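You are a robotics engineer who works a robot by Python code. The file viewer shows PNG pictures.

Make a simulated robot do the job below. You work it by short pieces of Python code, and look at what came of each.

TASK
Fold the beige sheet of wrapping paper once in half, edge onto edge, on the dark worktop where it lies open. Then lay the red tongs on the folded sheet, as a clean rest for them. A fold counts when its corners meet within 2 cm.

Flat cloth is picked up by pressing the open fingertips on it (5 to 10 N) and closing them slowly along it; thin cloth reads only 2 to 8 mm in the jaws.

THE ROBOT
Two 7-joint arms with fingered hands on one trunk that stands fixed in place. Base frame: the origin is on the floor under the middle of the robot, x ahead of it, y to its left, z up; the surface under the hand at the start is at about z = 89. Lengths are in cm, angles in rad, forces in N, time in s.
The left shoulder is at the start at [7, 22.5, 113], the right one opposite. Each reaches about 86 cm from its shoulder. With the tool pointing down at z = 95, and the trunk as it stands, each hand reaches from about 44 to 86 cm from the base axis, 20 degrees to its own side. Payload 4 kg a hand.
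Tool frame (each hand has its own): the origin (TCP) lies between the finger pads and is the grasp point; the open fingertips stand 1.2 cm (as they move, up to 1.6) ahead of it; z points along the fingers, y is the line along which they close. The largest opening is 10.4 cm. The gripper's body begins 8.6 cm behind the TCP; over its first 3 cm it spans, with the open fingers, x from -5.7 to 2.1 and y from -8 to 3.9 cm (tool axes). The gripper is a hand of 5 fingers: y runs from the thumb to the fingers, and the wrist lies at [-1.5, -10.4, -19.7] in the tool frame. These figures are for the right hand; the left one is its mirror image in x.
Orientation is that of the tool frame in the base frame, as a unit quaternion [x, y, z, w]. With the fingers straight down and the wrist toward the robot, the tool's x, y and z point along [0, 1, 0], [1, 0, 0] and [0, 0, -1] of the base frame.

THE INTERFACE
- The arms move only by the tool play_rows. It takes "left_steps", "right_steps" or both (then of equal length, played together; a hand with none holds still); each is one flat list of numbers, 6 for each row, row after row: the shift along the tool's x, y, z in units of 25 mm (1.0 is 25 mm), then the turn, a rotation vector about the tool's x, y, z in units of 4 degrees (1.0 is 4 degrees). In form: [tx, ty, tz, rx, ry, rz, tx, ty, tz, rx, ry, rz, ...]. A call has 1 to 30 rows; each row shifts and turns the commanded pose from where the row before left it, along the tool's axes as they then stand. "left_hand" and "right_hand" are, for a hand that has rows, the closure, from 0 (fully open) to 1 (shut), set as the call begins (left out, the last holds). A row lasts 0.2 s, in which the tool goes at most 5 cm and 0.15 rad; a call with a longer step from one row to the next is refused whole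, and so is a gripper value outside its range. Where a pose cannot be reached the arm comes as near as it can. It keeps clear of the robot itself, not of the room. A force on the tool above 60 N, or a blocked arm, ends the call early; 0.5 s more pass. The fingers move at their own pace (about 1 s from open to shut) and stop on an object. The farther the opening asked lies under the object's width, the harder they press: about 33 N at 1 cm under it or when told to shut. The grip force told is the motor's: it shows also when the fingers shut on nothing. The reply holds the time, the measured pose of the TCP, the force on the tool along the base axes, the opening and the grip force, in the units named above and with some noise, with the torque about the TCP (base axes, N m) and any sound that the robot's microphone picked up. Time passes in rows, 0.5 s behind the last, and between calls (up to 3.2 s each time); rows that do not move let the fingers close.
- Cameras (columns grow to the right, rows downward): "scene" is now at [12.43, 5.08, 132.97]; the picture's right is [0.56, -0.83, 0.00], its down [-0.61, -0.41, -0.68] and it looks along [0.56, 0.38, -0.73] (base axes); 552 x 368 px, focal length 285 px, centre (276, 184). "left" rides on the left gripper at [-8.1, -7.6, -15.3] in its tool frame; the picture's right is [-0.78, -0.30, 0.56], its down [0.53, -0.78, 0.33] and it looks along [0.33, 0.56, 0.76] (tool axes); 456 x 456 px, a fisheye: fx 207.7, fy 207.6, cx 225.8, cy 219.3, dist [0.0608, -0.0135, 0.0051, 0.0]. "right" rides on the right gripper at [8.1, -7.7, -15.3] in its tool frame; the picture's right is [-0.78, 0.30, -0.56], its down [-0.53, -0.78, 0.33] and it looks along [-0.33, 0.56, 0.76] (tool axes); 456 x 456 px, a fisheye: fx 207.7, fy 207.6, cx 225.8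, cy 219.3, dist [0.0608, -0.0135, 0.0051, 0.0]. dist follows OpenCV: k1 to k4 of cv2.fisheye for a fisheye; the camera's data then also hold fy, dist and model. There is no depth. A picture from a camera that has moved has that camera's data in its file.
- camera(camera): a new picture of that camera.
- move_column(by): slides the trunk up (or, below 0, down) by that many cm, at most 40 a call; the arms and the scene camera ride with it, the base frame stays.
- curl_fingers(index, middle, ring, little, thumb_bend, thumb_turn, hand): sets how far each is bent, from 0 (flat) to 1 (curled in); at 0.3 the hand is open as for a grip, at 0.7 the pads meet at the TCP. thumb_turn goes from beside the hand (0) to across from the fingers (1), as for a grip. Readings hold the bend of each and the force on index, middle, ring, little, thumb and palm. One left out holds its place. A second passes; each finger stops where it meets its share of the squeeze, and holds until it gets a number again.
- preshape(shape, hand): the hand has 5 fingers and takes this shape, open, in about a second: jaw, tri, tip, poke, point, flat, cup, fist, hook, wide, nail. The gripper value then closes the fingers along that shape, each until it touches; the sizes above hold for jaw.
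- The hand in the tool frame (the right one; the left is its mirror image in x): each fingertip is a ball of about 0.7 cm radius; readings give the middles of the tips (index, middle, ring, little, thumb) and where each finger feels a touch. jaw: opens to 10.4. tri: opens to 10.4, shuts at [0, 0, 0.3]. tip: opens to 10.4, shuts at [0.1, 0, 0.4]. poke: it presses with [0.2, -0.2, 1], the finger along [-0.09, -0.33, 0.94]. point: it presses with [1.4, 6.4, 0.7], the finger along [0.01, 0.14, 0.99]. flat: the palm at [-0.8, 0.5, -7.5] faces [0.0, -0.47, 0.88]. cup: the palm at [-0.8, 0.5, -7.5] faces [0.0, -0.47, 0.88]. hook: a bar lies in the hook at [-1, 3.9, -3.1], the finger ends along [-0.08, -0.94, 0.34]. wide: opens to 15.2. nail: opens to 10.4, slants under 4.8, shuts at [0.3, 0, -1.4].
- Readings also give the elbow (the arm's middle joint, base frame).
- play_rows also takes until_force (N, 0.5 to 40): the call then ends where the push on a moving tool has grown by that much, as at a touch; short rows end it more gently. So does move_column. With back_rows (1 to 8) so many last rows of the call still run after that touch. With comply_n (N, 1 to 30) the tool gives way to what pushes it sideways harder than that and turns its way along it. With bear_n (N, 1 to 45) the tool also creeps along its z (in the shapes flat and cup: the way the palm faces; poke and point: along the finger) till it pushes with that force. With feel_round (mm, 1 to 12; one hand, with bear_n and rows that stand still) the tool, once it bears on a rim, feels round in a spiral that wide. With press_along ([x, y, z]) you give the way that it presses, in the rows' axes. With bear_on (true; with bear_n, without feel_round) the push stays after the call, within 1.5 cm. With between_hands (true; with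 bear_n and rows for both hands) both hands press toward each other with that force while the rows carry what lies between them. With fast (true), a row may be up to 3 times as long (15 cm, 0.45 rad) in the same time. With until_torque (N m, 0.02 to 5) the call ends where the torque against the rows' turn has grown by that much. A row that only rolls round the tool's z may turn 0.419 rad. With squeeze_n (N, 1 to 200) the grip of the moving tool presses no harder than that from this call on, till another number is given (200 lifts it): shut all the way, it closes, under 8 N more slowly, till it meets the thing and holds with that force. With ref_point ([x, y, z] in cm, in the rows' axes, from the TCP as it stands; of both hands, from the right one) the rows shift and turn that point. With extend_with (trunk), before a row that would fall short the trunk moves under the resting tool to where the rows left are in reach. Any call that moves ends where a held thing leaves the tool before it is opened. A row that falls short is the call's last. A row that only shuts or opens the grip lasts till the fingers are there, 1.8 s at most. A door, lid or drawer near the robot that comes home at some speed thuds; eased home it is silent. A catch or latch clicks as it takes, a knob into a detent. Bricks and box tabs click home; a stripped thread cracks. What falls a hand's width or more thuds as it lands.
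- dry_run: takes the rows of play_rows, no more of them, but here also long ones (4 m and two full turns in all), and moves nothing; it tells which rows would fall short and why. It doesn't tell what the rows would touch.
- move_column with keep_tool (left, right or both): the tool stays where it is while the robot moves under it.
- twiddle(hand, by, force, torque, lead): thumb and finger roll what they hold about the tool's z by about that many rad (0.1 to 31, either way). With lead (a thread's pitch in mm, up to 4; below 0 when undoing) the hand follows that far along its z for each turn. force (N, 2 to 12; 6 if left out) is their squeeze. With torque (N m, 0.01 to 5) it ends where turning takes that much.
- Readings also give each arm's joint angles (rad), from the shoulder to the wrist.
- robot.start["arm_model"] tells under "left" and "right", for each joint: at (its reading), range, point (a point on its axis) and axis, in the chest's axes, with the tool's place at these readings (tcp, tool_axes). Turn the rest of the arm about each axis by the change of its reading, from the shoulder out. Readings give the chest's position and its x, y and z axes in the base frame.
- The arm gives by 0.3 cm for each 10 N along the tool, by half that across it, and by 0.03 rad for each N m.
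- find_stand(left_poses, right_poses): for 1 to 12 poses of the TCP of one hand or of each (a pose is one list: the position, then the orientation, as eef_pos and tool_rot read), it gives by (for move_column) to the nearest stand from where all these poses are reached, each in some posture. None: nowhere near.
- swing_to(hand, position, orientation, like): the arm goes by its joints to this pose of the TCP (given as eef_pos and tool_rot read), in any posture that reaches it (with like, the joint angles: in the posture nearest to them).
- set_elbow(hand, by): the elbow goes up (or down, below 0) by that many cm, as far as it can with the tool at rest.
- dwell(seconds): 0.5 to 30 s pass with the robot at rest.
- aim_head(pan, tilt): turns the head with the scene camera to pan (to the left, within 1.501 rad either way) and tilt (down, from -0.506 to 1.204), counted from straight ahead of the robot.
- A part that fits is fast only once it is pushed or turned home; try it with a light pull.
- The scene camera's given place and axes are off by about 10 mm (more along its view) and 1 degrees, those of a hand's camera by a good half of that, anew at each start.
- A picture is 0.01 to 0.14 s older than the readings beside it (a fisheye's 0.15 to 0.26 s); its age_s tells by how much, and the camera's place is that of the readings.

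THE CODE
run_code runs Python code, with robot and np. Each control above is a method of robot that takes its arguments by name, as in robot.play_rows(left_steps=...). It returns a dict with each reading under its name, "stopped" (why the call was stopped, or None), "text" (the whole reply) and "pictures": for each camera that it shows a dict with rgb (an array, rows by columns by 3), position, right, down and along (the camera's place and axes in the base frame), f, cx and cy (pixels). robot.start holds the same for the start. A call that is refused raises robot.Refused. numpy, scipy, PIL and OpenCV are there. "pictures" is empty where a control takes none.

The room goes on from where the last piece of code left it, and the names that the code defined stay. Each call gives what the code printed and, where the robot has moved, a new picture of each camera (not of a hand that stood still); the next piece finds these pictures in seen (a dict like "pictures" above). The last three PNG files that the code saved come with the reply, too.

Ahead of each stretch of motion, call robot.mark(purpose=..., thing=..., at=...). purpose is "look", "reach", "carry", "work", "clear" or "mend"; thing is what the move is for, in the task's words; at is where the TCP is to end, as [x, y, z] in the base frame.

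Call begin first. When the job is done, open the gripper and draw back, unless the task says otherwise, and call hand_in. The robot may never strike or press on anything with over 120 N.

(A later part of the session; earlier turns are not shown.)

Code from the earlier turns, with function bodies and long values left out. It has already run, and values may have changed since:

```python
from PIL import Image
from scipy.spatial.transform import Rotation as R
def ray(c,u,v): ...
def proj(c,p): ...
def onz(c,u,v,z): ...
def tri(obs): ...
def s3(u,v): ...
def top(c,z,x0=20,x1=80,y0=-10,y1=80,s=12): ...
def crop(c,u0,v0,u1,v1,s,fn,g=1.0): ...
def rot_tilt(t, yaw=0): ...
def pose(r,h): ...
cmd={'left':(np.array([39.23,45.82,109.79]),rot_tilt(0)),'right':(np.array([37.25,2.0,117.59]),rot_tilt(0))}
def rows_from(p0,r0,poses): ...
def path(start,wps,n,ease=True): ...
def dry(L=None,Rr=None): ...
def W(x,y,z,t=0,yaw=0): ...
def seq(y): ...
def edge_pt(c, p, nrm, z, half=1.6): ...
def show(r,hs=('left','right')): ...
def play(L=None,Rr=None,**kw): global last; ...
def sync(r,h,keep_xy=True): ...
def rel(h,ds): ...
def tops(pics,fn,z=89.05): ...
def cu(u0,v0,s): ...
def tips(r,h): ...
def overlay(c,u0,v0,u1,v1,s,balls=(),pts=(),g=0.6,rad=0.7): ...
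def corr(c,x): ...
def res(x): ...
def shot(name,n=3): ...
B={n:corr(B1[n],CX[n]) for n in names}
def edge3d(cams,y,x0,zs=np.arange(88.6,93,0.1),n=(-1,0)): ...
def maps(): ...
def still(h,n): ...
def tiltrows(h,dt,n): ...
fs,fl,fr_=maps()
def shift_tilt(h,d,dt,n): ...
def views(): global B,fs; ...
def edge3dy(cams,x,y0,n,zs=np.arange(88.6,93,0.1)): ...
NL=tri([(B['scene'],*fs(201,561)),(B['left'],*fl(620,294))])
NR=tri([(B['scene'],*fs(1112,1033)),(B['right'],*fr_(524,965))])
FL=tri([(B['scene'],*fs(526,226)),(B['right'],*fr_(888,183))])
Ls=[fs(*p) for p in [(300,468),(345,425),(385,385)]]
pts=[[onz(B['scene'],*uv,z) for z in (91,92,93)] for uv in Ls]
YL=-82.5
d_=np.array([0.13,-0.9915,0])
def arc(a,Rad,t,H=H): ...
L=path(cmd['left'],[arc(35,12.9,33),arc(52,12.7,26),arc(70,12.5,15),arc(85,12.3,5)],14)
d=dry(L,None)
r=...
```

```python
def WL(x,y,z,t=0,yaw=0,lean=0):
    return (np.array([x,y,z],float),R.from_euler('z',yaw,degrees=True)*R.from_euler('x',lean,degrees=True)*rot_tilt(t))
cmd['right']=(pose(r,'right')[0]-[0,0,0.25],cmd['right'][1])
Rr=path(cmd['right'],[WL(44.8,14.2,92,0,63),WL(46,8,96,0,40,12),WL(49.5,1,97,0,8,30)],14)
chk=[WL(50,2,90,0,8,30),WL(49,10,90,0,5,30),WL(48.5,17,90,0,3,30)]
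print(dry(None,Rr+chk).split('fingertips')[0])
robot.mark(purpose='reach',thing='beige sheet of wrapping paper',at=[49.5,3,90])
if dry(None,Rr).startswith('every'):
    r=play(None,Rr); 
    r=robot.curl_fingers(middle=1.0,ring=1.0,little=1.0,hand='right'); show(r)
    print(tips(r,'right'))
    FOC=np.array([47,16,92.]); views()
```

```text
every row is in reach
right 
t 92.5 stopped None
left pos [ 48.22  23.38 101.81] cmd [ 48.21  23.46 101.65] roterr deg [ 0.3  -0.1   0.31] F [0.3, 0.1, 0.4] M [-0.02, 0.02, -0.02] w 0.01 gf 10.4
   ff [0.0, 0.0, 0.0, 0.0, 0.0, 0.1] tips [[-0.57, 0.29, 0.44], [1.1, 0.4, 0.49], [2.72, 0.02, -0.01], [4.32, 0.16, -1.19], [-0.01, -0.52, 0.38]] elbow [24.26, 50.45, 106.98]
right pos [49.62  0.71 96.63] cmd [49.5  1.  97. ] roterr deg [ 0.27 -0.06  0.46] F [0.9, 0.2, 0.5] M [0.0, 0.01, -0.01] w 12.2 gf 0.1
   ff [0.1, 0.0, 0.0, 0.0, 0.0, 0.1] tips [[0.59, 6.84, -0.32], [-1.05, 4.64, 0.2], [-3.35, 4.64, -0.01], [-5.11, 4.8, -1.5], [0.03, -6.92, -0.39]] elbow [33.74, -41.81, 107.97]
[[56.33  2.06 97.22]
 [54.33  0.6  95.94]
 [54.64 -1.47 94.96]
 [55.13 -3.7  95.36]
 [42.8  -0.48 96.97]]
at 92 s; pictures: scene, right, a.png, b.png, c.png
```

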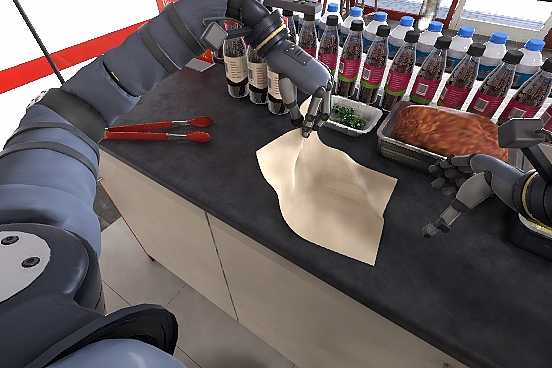

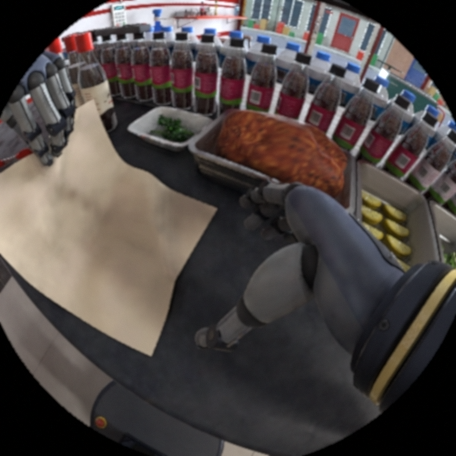

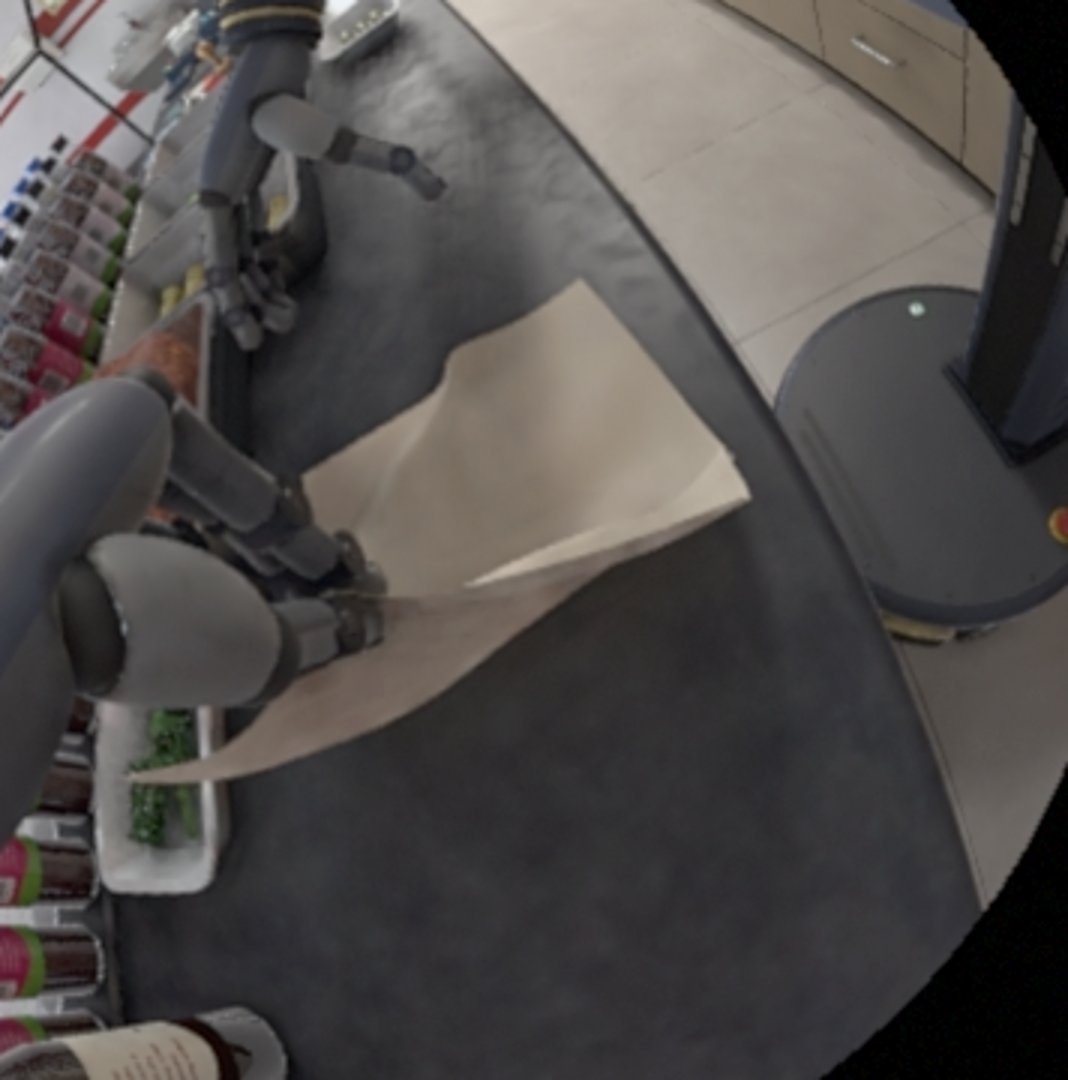

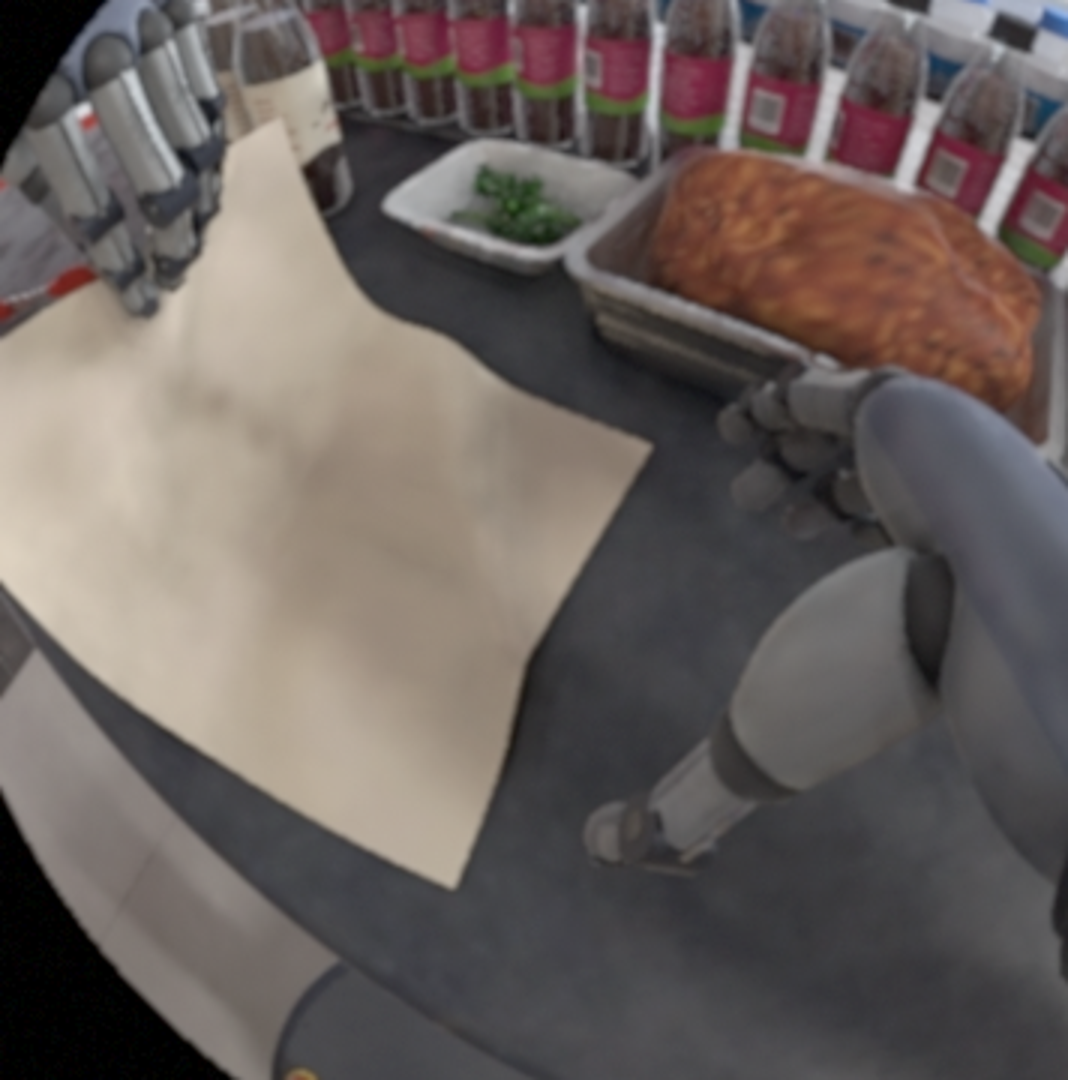

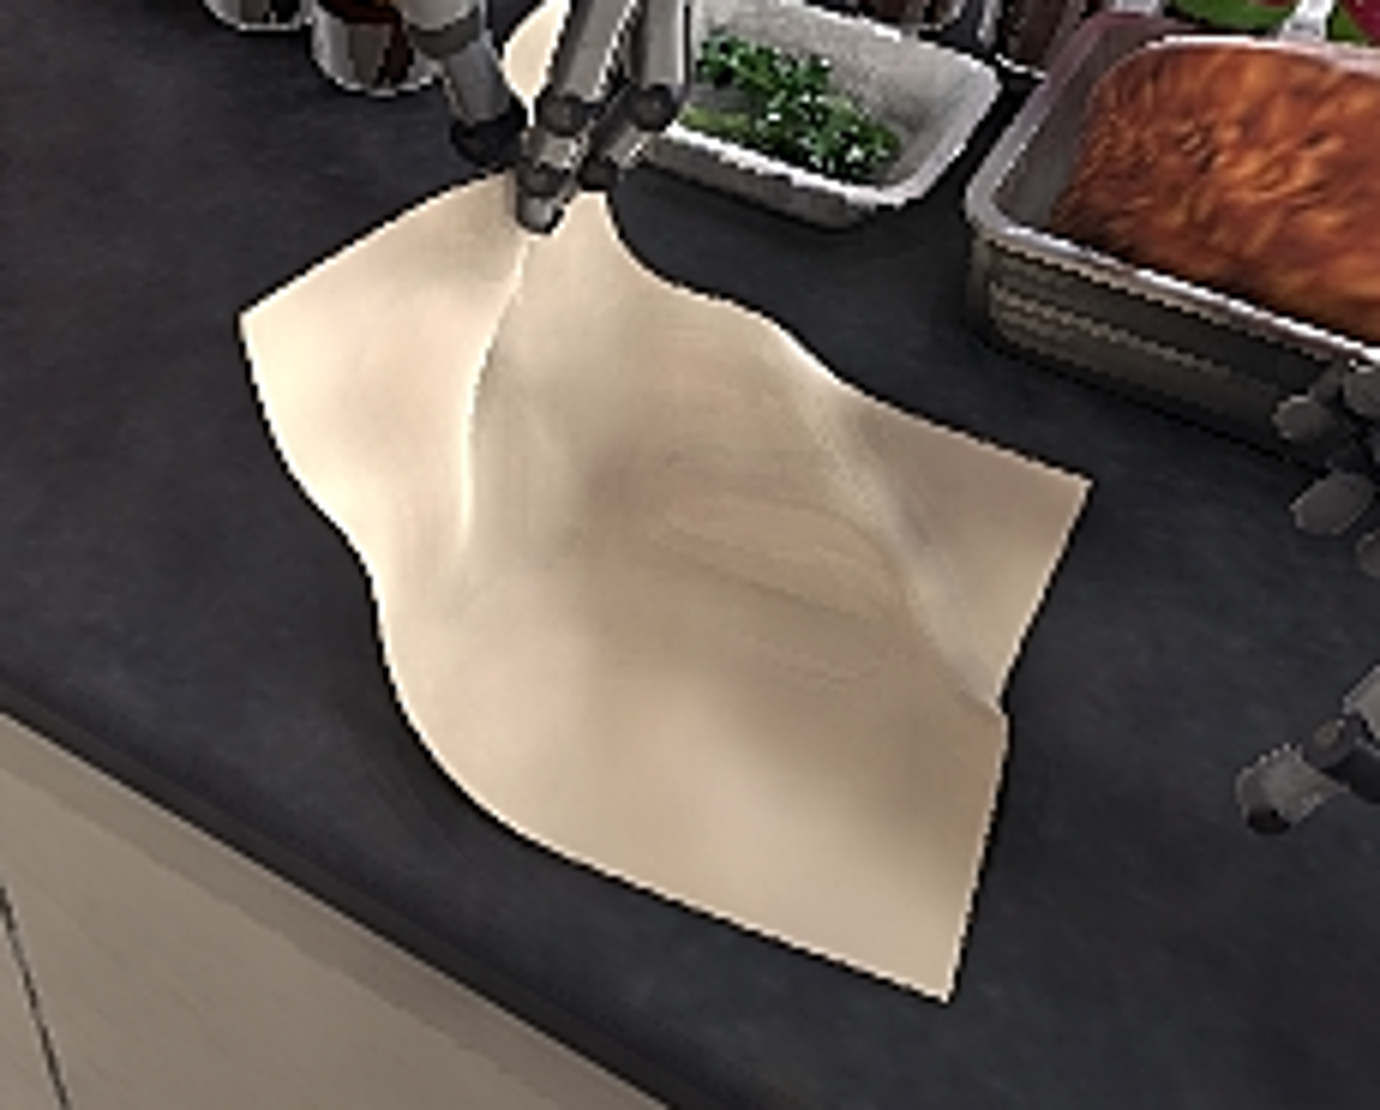

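```python
print(r['text'])
c=robot.camera(camera='right'); print(c['text'][:1500])
NR=tri([(B['scene'],*fs(949,1002)),(B['right'],*fr_(457,890)),(B['left'],*fl(581,277))]); print('NR',NR)
FR=tri([(B['scene'],*fs(1091,484)),(B['right'],*fr_(654,446))]); print('FR',FR)
print('step',tri([(B['scene'],*fs(1008,716)),(B['left'],*fl(450,352))]))
print('NL',tri([(B['scene'],*fs(238,316)),(B['left'],*fl(751,497))]))
print('FL',tri([(B['right'],*fr_(282,118)),(B['left'],*fl(125,777))]))
```

```text
t: 92.5
left_eef_pos: [48.22, 23.38, 101.81]
left_tool_rot: [0.997, 0.068, 0.004, 0.041]
left_contact_force: [0.3, 0.1, 0.4]
left_mean force: [-0.03, 0.04, -0.32]
left_moment: [-0.02, 0.02, -0.02]
left_grip_width: 0.01
left_grasp_force: 10.4
left_shape: jaw
left_bend: [0.68, 0.71, 0.72, 0.72, 0.7, 1.0]
left_finger forces: [0.0, 0.0, 0.0, 0.0, 0.0, 0.1]
left_fingertips: [[-0.57, 0.29, 0.44], [1.1, 0.4, 0.49], [2.72, 0.02, -0.01], [4.32, 0.16, -1.19], [-0.01, -0.52, 0.38]]
left_joint angles: [1.215, 1.042, -0.826, 1.756, 1.969, -1.487, -0.714]
left_elbow: [24.26, 50.45, 106.98]
right_eef_pos: [49.62, 0.71, 96.63]
right_tool_rot: [0.63, 0.731, 0.171, -0.197]
right_contact_force: [0.9, 0.2, 0.5]
right_mean force: [0.02, 0.11, -0.09]
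right_moment: [0.0, 0.01, -0.01]
right_grip_width: 12.2
right_grasp_force: 0.1
right_shape: fingers
right_bend: [0.25, 0.4, 0.39, 0.39, 0.0, 0.98]
right_finger forces: [0.1, 0.0, 0.0, 0.0, 0.0, 0.1]
right_fingertips: [[0.59, 6.84, -0.32], [-1.05, 4.64, 0.2], [-3.35, 4.64, -0.01], [-5.11, 4.8, -1.5], [0.03, -6.92, -0.39]]
right_joint angles: [1.398, 0.677, -1.347, 2.094, -2.154, 1.105, -1.627]
right_elbow: [33.74, -41.81, 107.97]
trunk travel left (down, up): [-61.6, 32.4]
chest position: [0.03, 0.03, 112.07]
chest axes: [[1.0, 0.0, -0.0002], [0.0, 1.0, -0.0001], [0.0002, 0.0001, 1.0]]
head pan, tilt: [0.599, 0.826]
taken
NR (array([38.22,  3.85, 88.9 ]), [array([-0.4,  1. ]), array([-0.2, -1.6]), array([-0.4, -0.7])])
FR (array([59.84,  6.63, 88.81]), [array([0.2, 0.1]), array([-0.2, -0.1])])
step (array([46.82,  5.75, 90.73]), [array([-0.6,  0.5]), array([-0.7, -0.2])])
NL (array([ 37.35,  25.99, 103.47]), [array([-0.7,  0.2]), array([-1.8, -0.6])])
FL (array([ 58.75,  27.14, 102.49]), [array([-0.3,  1.6]), array([-2.2, -0. ])])
at 92 s; pictures: none, as the robot has not moved
```

```python
cmd['right']=(pose(r,'right')[0],cmd['right'][1])
Rr=path(cmd['right'],[WL(50.2,6.0,94.0,-1,4.5,30)],5)
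r=play(None,Rr,squeeze_n=200)
r=robot.curl_fingers(middle=1.0,ring=1.0,little=1.0,hand='right'); show(r); print(r['right_bend'])
print(tips(r,'right'))
views()
```

```text
t 95.4 stopped None
left pos [ 48.22  23.38 101.8 ] cmd [ 48.21  23.46 101.65] roterr deg [ 0.3  -0.1   0.31] F [-1.0, 0.0, -0.6] M [-0.03, 0.04, -0.02] w 0.01 gf 9.9
   ff [0.1, 0.1, 0.1, 0.0, 0.1, 0.0] tips [[-0.57, 0.29, 0.44], [1.1, 0.4, 0.49], [2.72, 0.02, -0.01], [4.32, 0.16, -1.19], [-0.01, -0.52, 0.38]] elbow [24.21, 50.32, 107.43]
right pos [50.13  6.17 93.94] cmd [50.2  6.  94. ] roterr deg [0.15 0.19 0.15] F [0.6, 0.7, -0.2] M [0.01, 0.0, 0.0] w 12.24 gf 0.0
   ff [0.0, 0.0, 0.0, 0.1, 0.1, 0.0] tips [[0.59, 6.84, -0.32], [-1.0, -0.68, -5.74], [-2.39, -1.2, -6.05], [-3.28, -1.96, -5.43], [0.03, -6.92, -0.39]] elbow [35.88, -36.4, 106.41]
[0.25, 1.0, 0.99, 0.93, 0.09, 0.97]
[[56.92  7.13 94.39]
 [49.87  2.38 98.41]
 [49.47  0.98 97.99]
 [48.73  0.46 97.02]
 [43.26  5.38 94.42]]
at 95 s; pictures: scene, right, a.png, b.png, c.png
```

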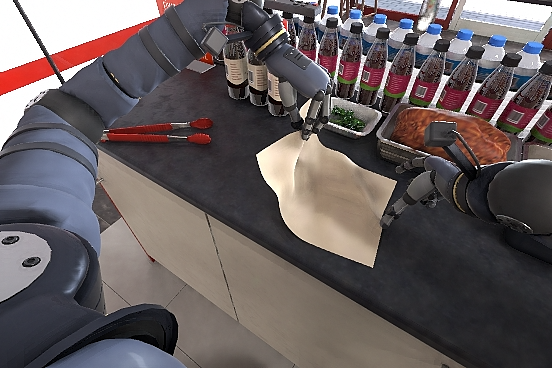

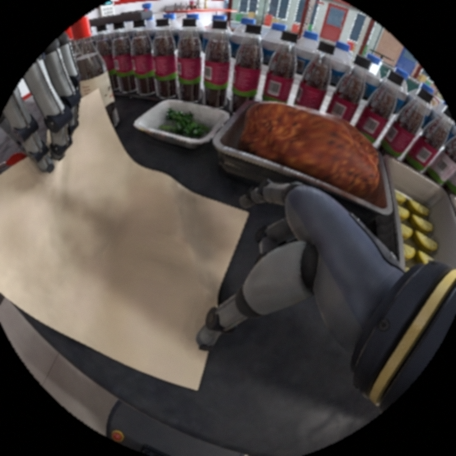

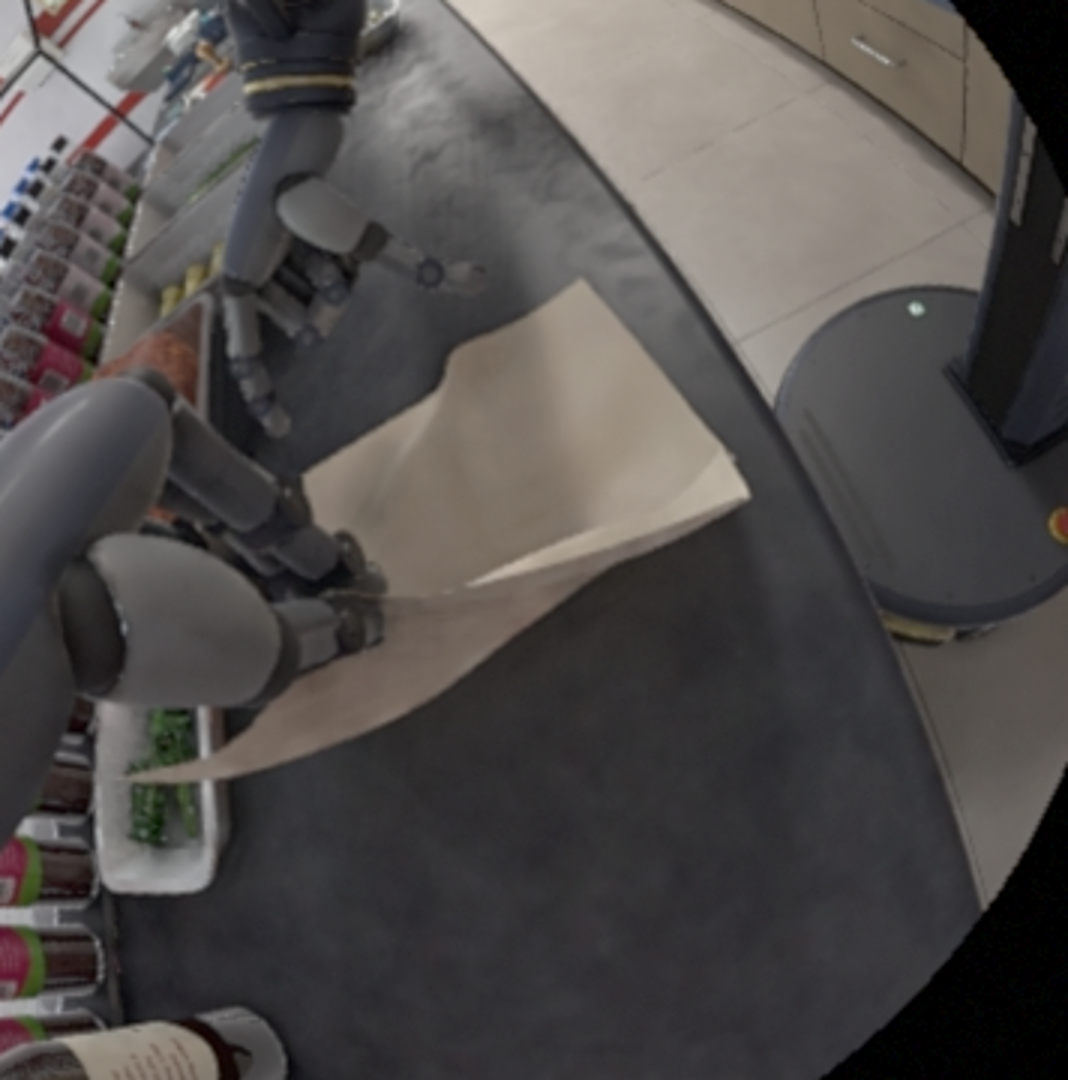

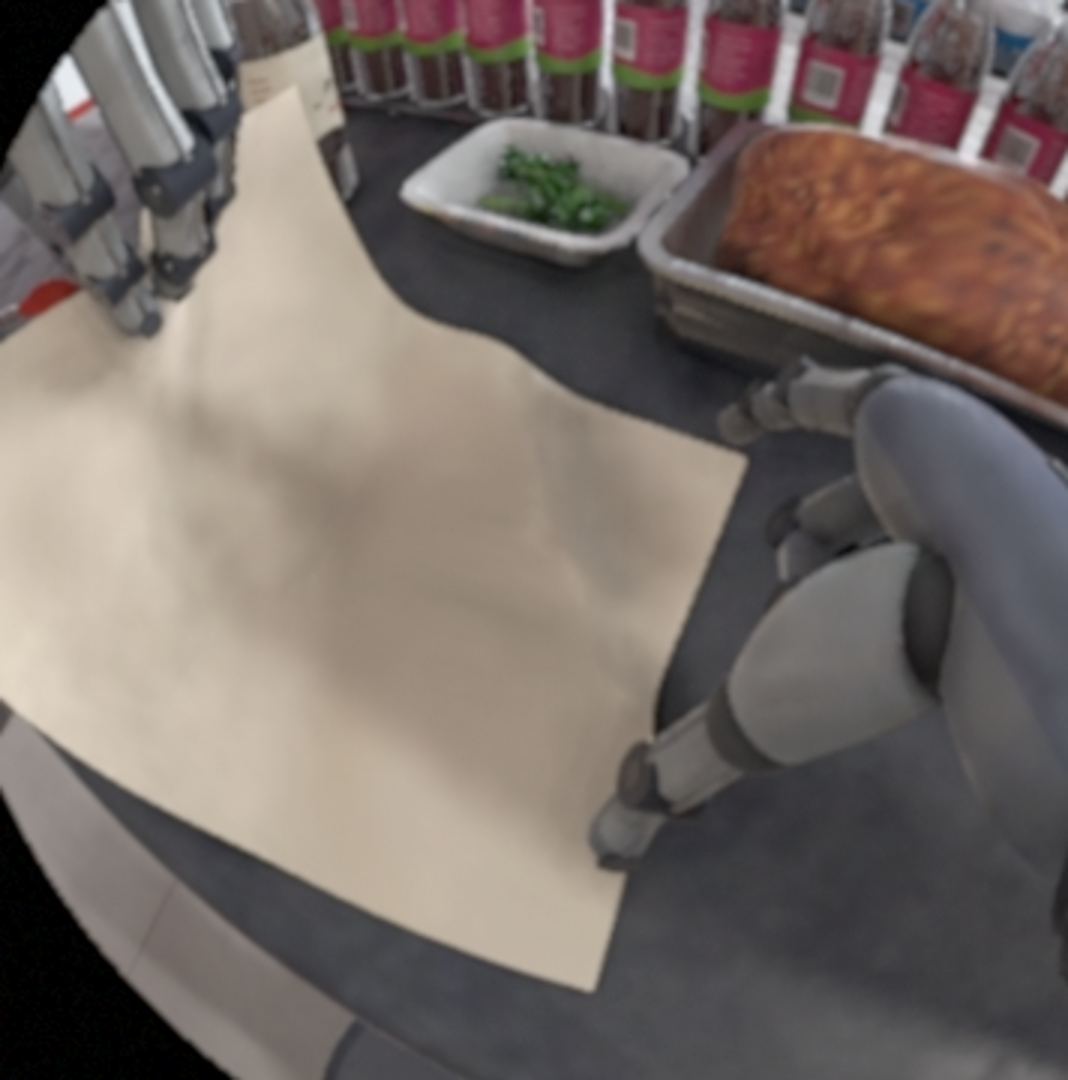

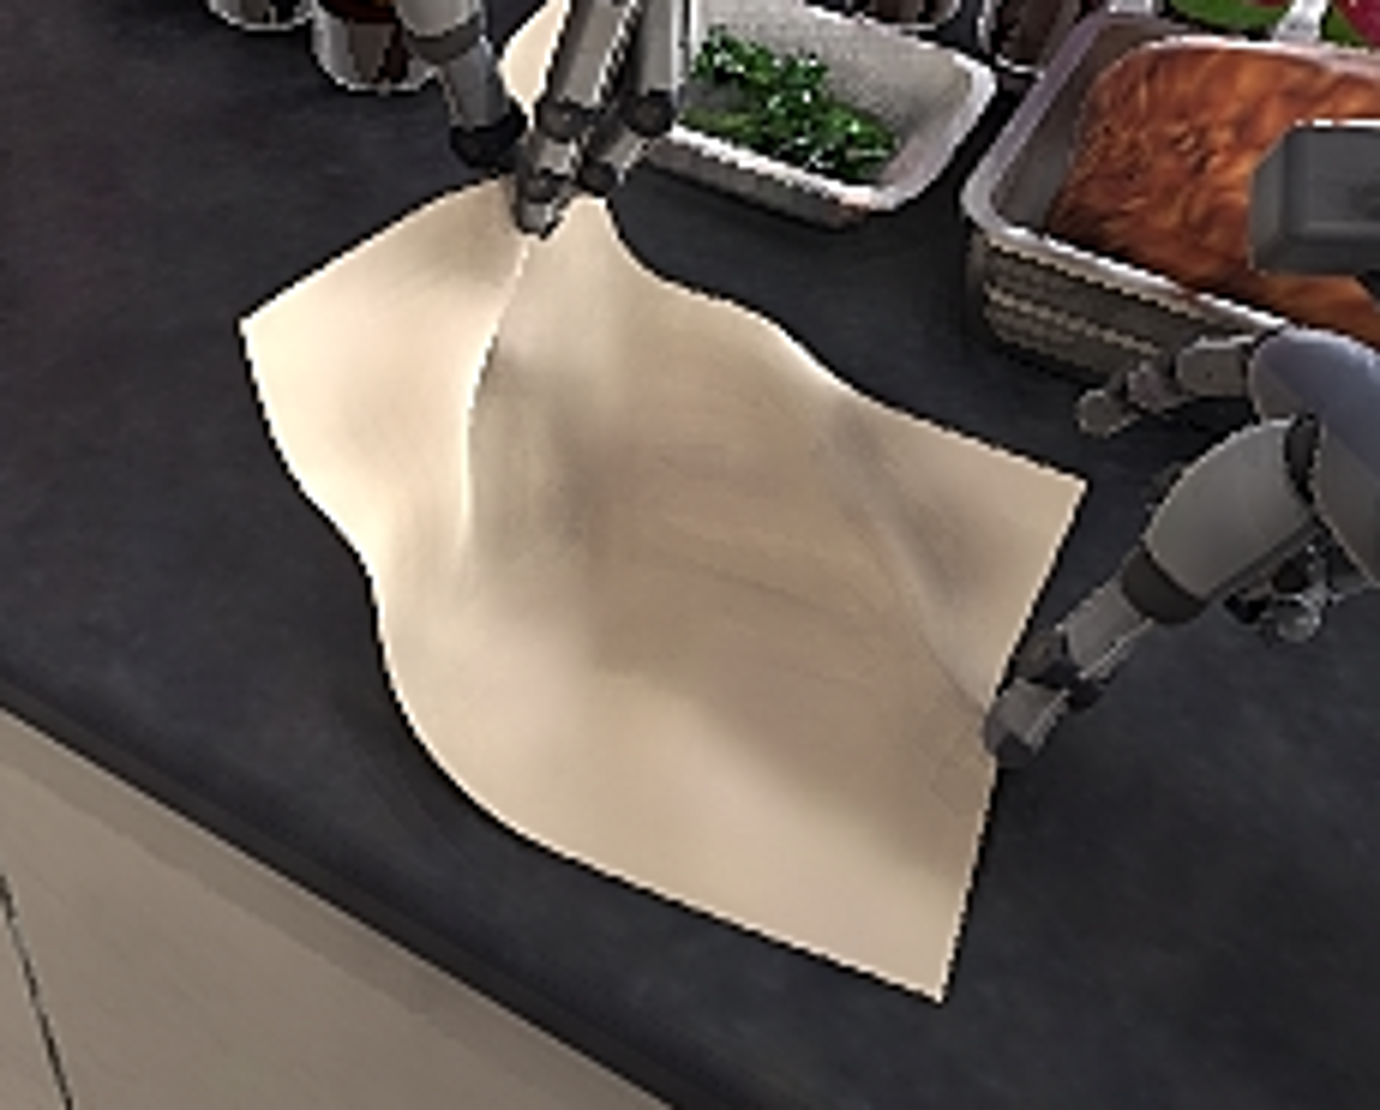

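```python
cmd['right']=(pose(r,'right')[0],cmd['right'][1])
p=cmd['right'][0]
Rr=path(cmd['right'],[(p+[0,0.45,-2.5],cmd['right'][1]),(p+[0,0.45,-4.25],cmd['right'][1])],6)
r=play(None,Rr)
def downv(h): return [float(v) for v in cmd[h][1].inv().apply([0,0,-1.])]
r=play(None,rel('right',[(0,0,-0.25),(0,0,-0.35),(0,0,-0.35),(0,0,-0.35)]),bear_n=8,press_along=downv('right')); show(r)
print(tips(r,'right'))
views()
```

```text
t 98.0 stopped None
left pos [ 48.17  23.35 101.83] cmd [ 48.21  23.46 101.65] roterr deg [ 0.3  -0.1   0.31] F [-0.2, -0.1, -0.2] M [0.01, 0.01, 0.02] w 0.01 gf 9.8
   ff [0.0, 0.0, 0.0, 0.1, 0.0, 0.0] tips [[-0.57, 0.29, 0.44], [1.1, 0.4, 0.49], [2.72, 0.02, -0.01], [4.32, 0.16, -1.19], [-0.01, -0.52, 0.38]] elbow [24.21, 50.32, 107.43]
right pos [50.14  6.59 89.1 ] cmd [50.13  6.62 89.34] roterr deg [0.4  0.26 0.25] F [0.2, -1.5, 7.4] M [-0.02, 0.11, 0.04] w 12.41 gf 0.8
   ff [1.1, 0.1, 0.1, 0.1, 0.4, 0.1] tips [[0.61, 6.92, -0.38], [-1.0, -0.68, -5.74], [-2.5, -1.03, -6.29], [-3.64, -0.99, -6.66], [0.21, -6.99, -0.49]] elbow [35.91, -35.94, 103.56]
[[57.01  7.56 89.6 ]
 [49.89  2.78 93.56]
 [49.68  1.18 93.28]
 [49.82  0.02 93.02]
 [43.2   5.88 89.76]]
at 98 s; pictures: scene, right, a.png, b.png, c.png
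```

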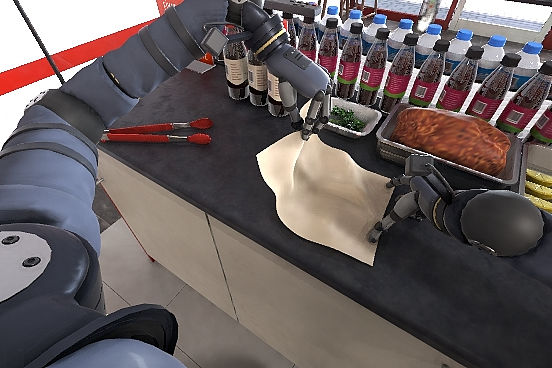

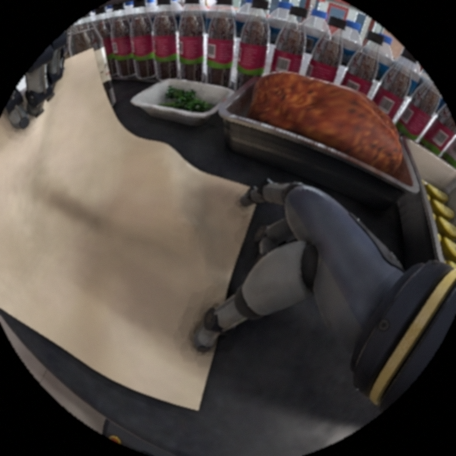

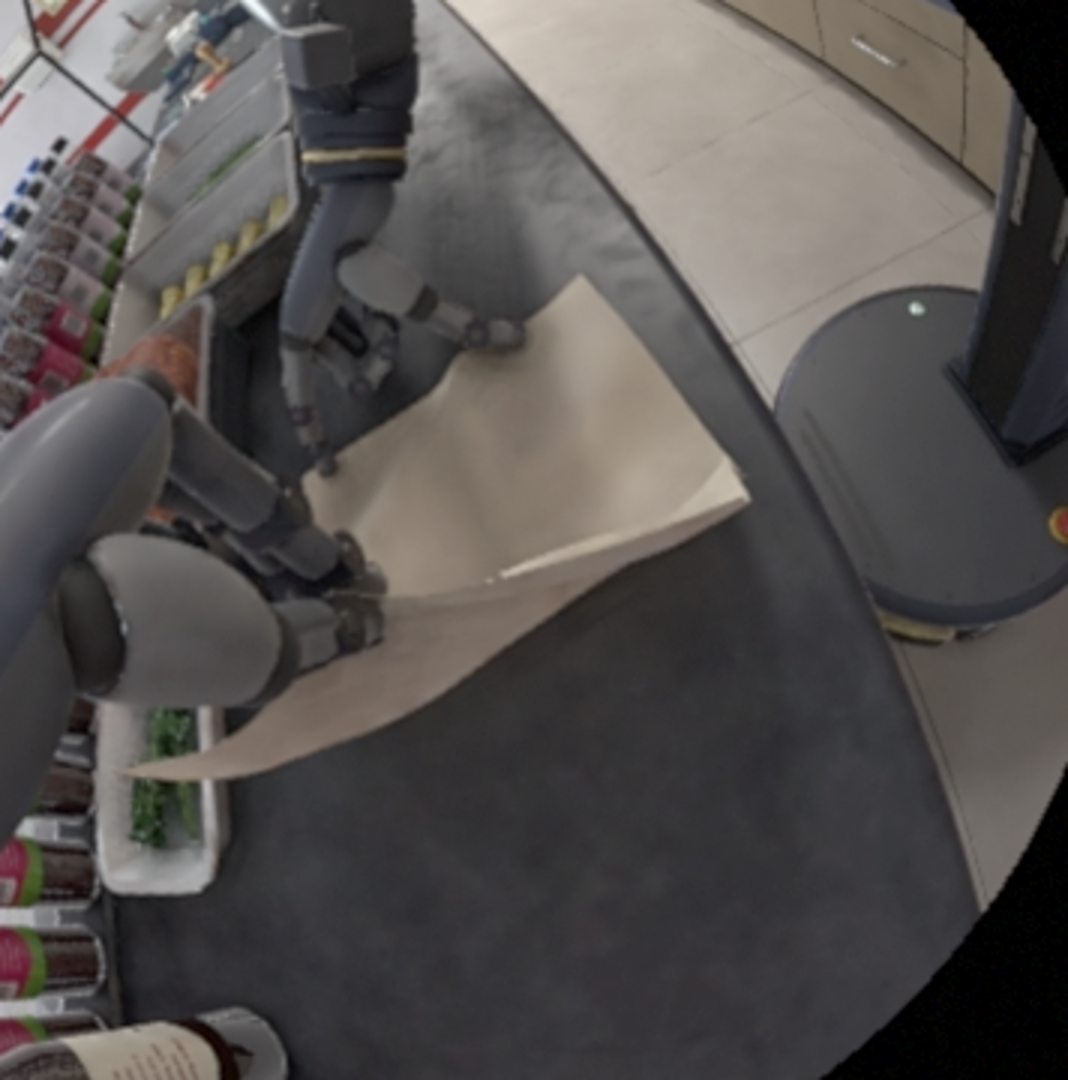

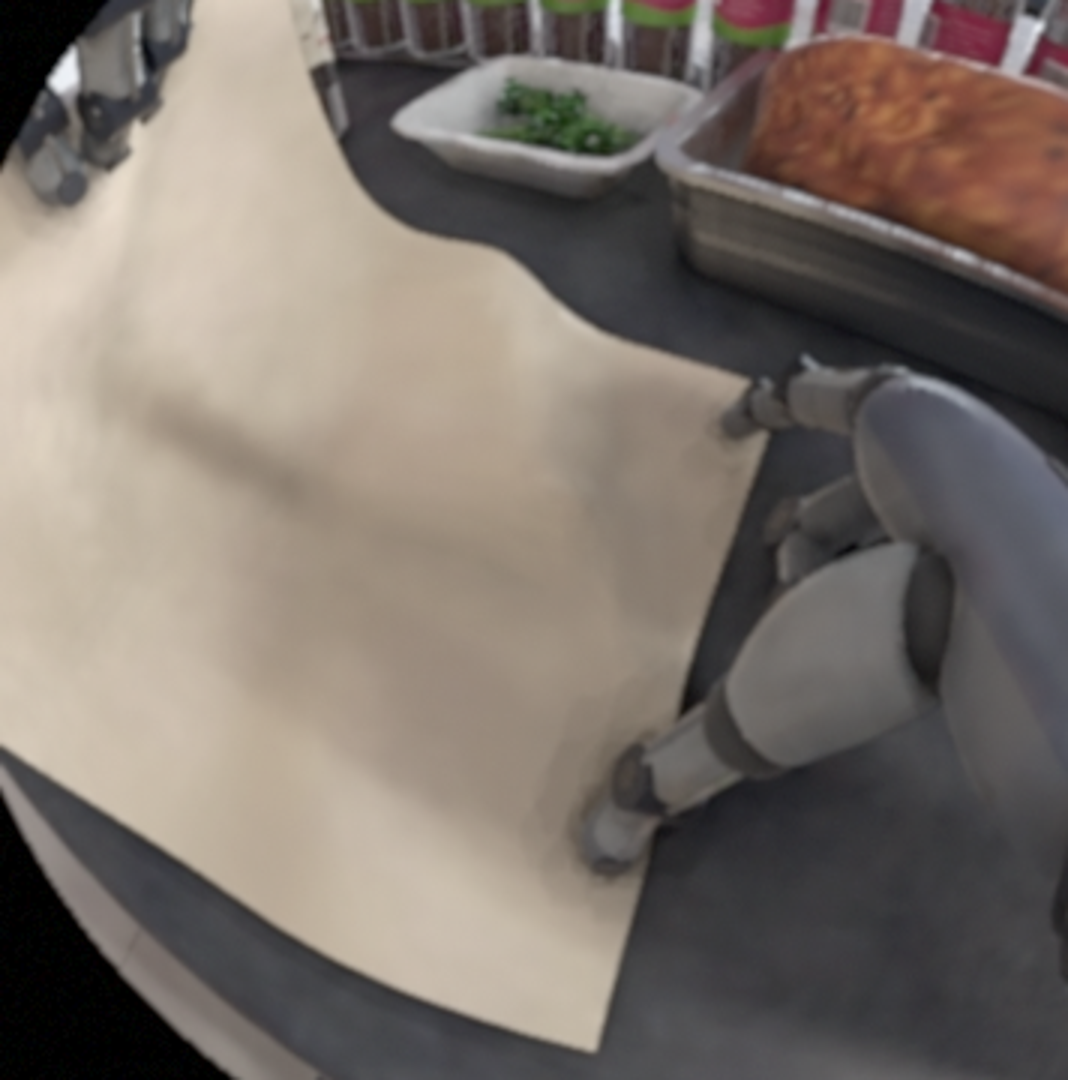

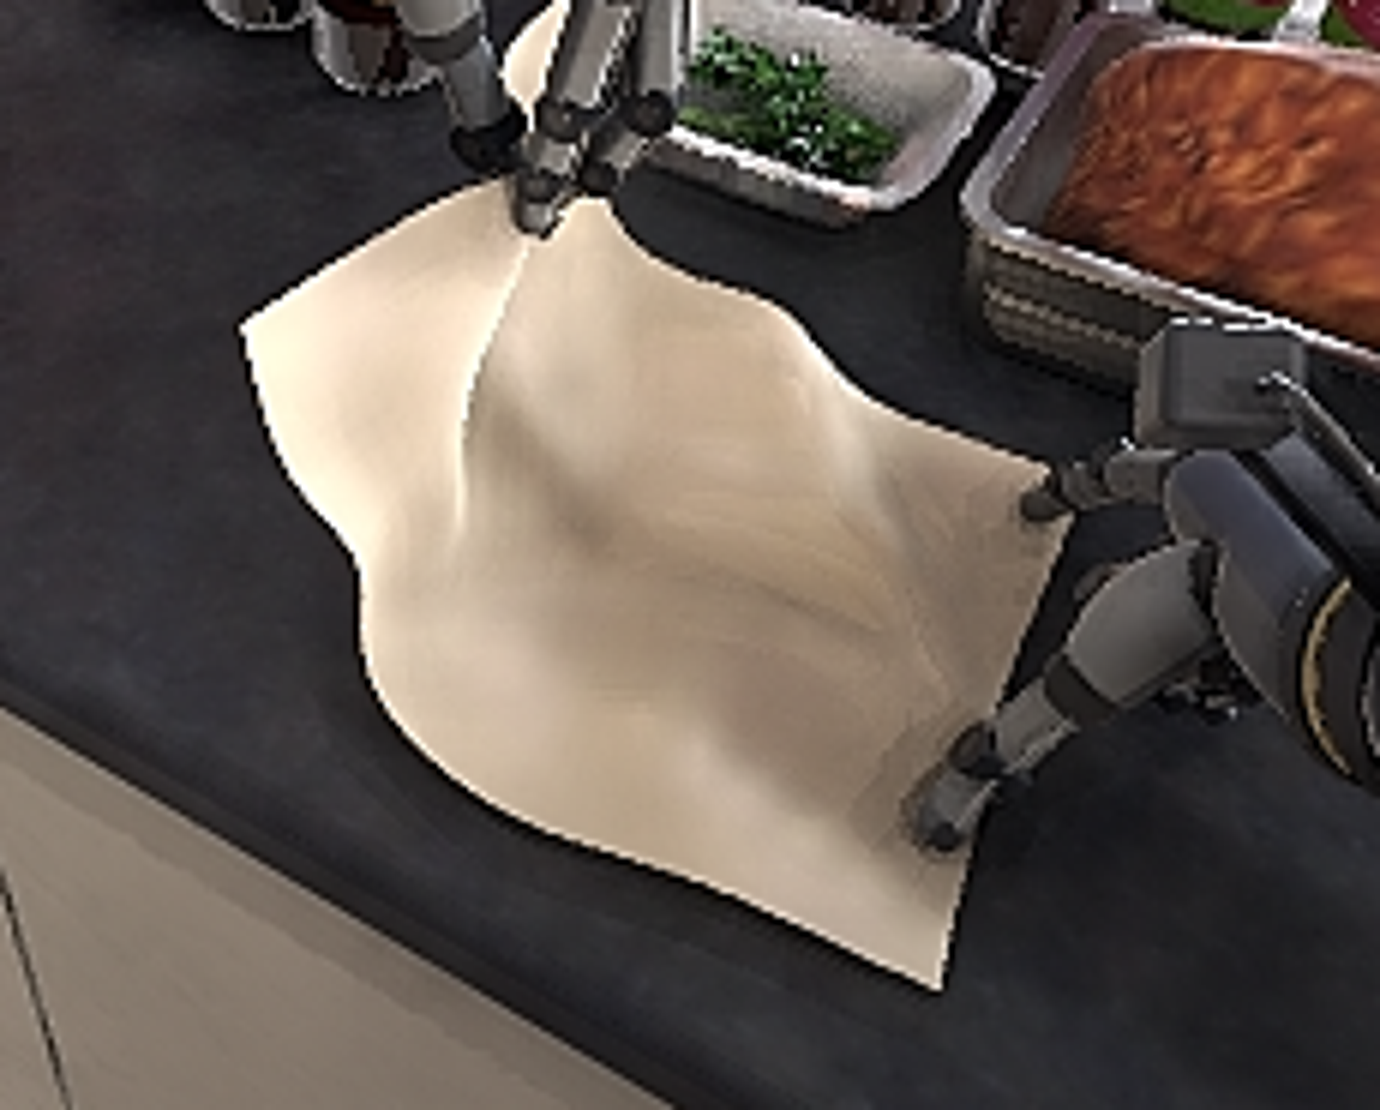

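```python
cmd['left']=(pose(r,'left')[0],cmd['left'][1]); cmd['right']=(pose(r,'right')[0],cmd['right'][1])
M0=np.array([49.0,5.25,0]); U=np.array([-0.129,0.992,0]); V=np.array([0.992,0.129,0])
n=16
rel_path=path((np.array([1.5,18.06,101.83]),rot_tilt(5,YL)),[(np.array([0.9,12,100.8]),rot_tilt(-6,YL)),(np.array([0.3,7.2,97.6]),rot_tilt(-12,YL)),(np.array([0.0,4.8,94.2]),rot_tilt(-10,YL))],n)
D=np.array([0.3,12,0])
Rr=path(cmd['right'],[(cmd['right'][0]+D,cmd['right'][1])],n)
off=cmd['left'][0]-(M0+1.5*V+18.06*U+[0,0,101.83]); print(off)
L=[]
for (q,rot),(pr,_) in zip(rel_path,Rr):
    M=M0+(pr-cmd['right'][0]); L.append((M+q[0]*V+q[1]*U+[0,0,q[2]],rot))
print(np.array([l[0] for l in L]))
robot.mark(purpose='work',thing='beige sheet of wrapping paper',at=[float(v) for v in L[-1][0]])
d=dry(L,Rr); print(d.split('fingertips')[0])
if d.startswith('every'):
    r=play(L,Rr); show(r); M0=M0+D
    FOC=np.array([47,24,92.]); views()
```

```text
[ 0.01 -0.01  0.  ]
[[ 48.19  23.26 101.82]
 [ 48.23  23.13 101.78]
 [ 48.27  22.97 101.7 ]
 [ 48.32  22.8  101.56]
 [ 48.37  22.62 101.35]
 [ 48.42  22.43 101.09]
 [ 48.47  22.25 100.79]
 [ 48.51  22.06 100.32]
 [ 48.54  21.87  99.63]
 [ 48.56  21.72  98.82]
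 [ 48.59  21.65  97.96]
 [ 48.61  21.66  97.13]
 [ 48.64  21.73  96.27]
 [ 48.65  21.82  95.44]
 [ 48.67  21.92  94.73]
 [ 48.68  22.01  94.2 ]]
every row is in reach
left 
t 101.7 stopped None
left pos [48.68 22.14 94.09] cmd [48.68 22.01 94.2 ] roterr deg [0.34 0.05 0.1 ] F [0.9, 1.1, 0.8] M [0.03, 0.03, -0.04] w 0.01 gf 10.0
   ff [0.0, 0.0, 0.0, 0.1, 0.0, 0.0] tips [[-0.55, 0.44, 0.5], [1.14, 0.38, 0.42], [2.72, 0.02, -0.01], [4.33, 0.23, -1.2], [-0.01, -0.52, 0.38]] elbow [26.87, 48.3, 105.83]
right pos [50.4  18.45 89.17] cmd [50.44 18.59 89.1 ] roterr deg [0.41 0.18 0.56] F [-0.3, -2.3, 6.7] M [-0.02, 0.06, 0.09] w 12.72 gf 0.9
   ff [0.5, 0.1, 0.0, 0.0, 0.3, 0.0] tips [[0.74, 6.9, -0.32], [-1.0, -0.68, -5.74], [-2.5, -1.03, -6.29], [-3.64, -0.99, -6.66], [0.02, -7.29, -0.53]] elbow [38.56, -24.23, 103.23]
at 102 s; pictures: scene, right, left, a.png, b.png, c.png
```

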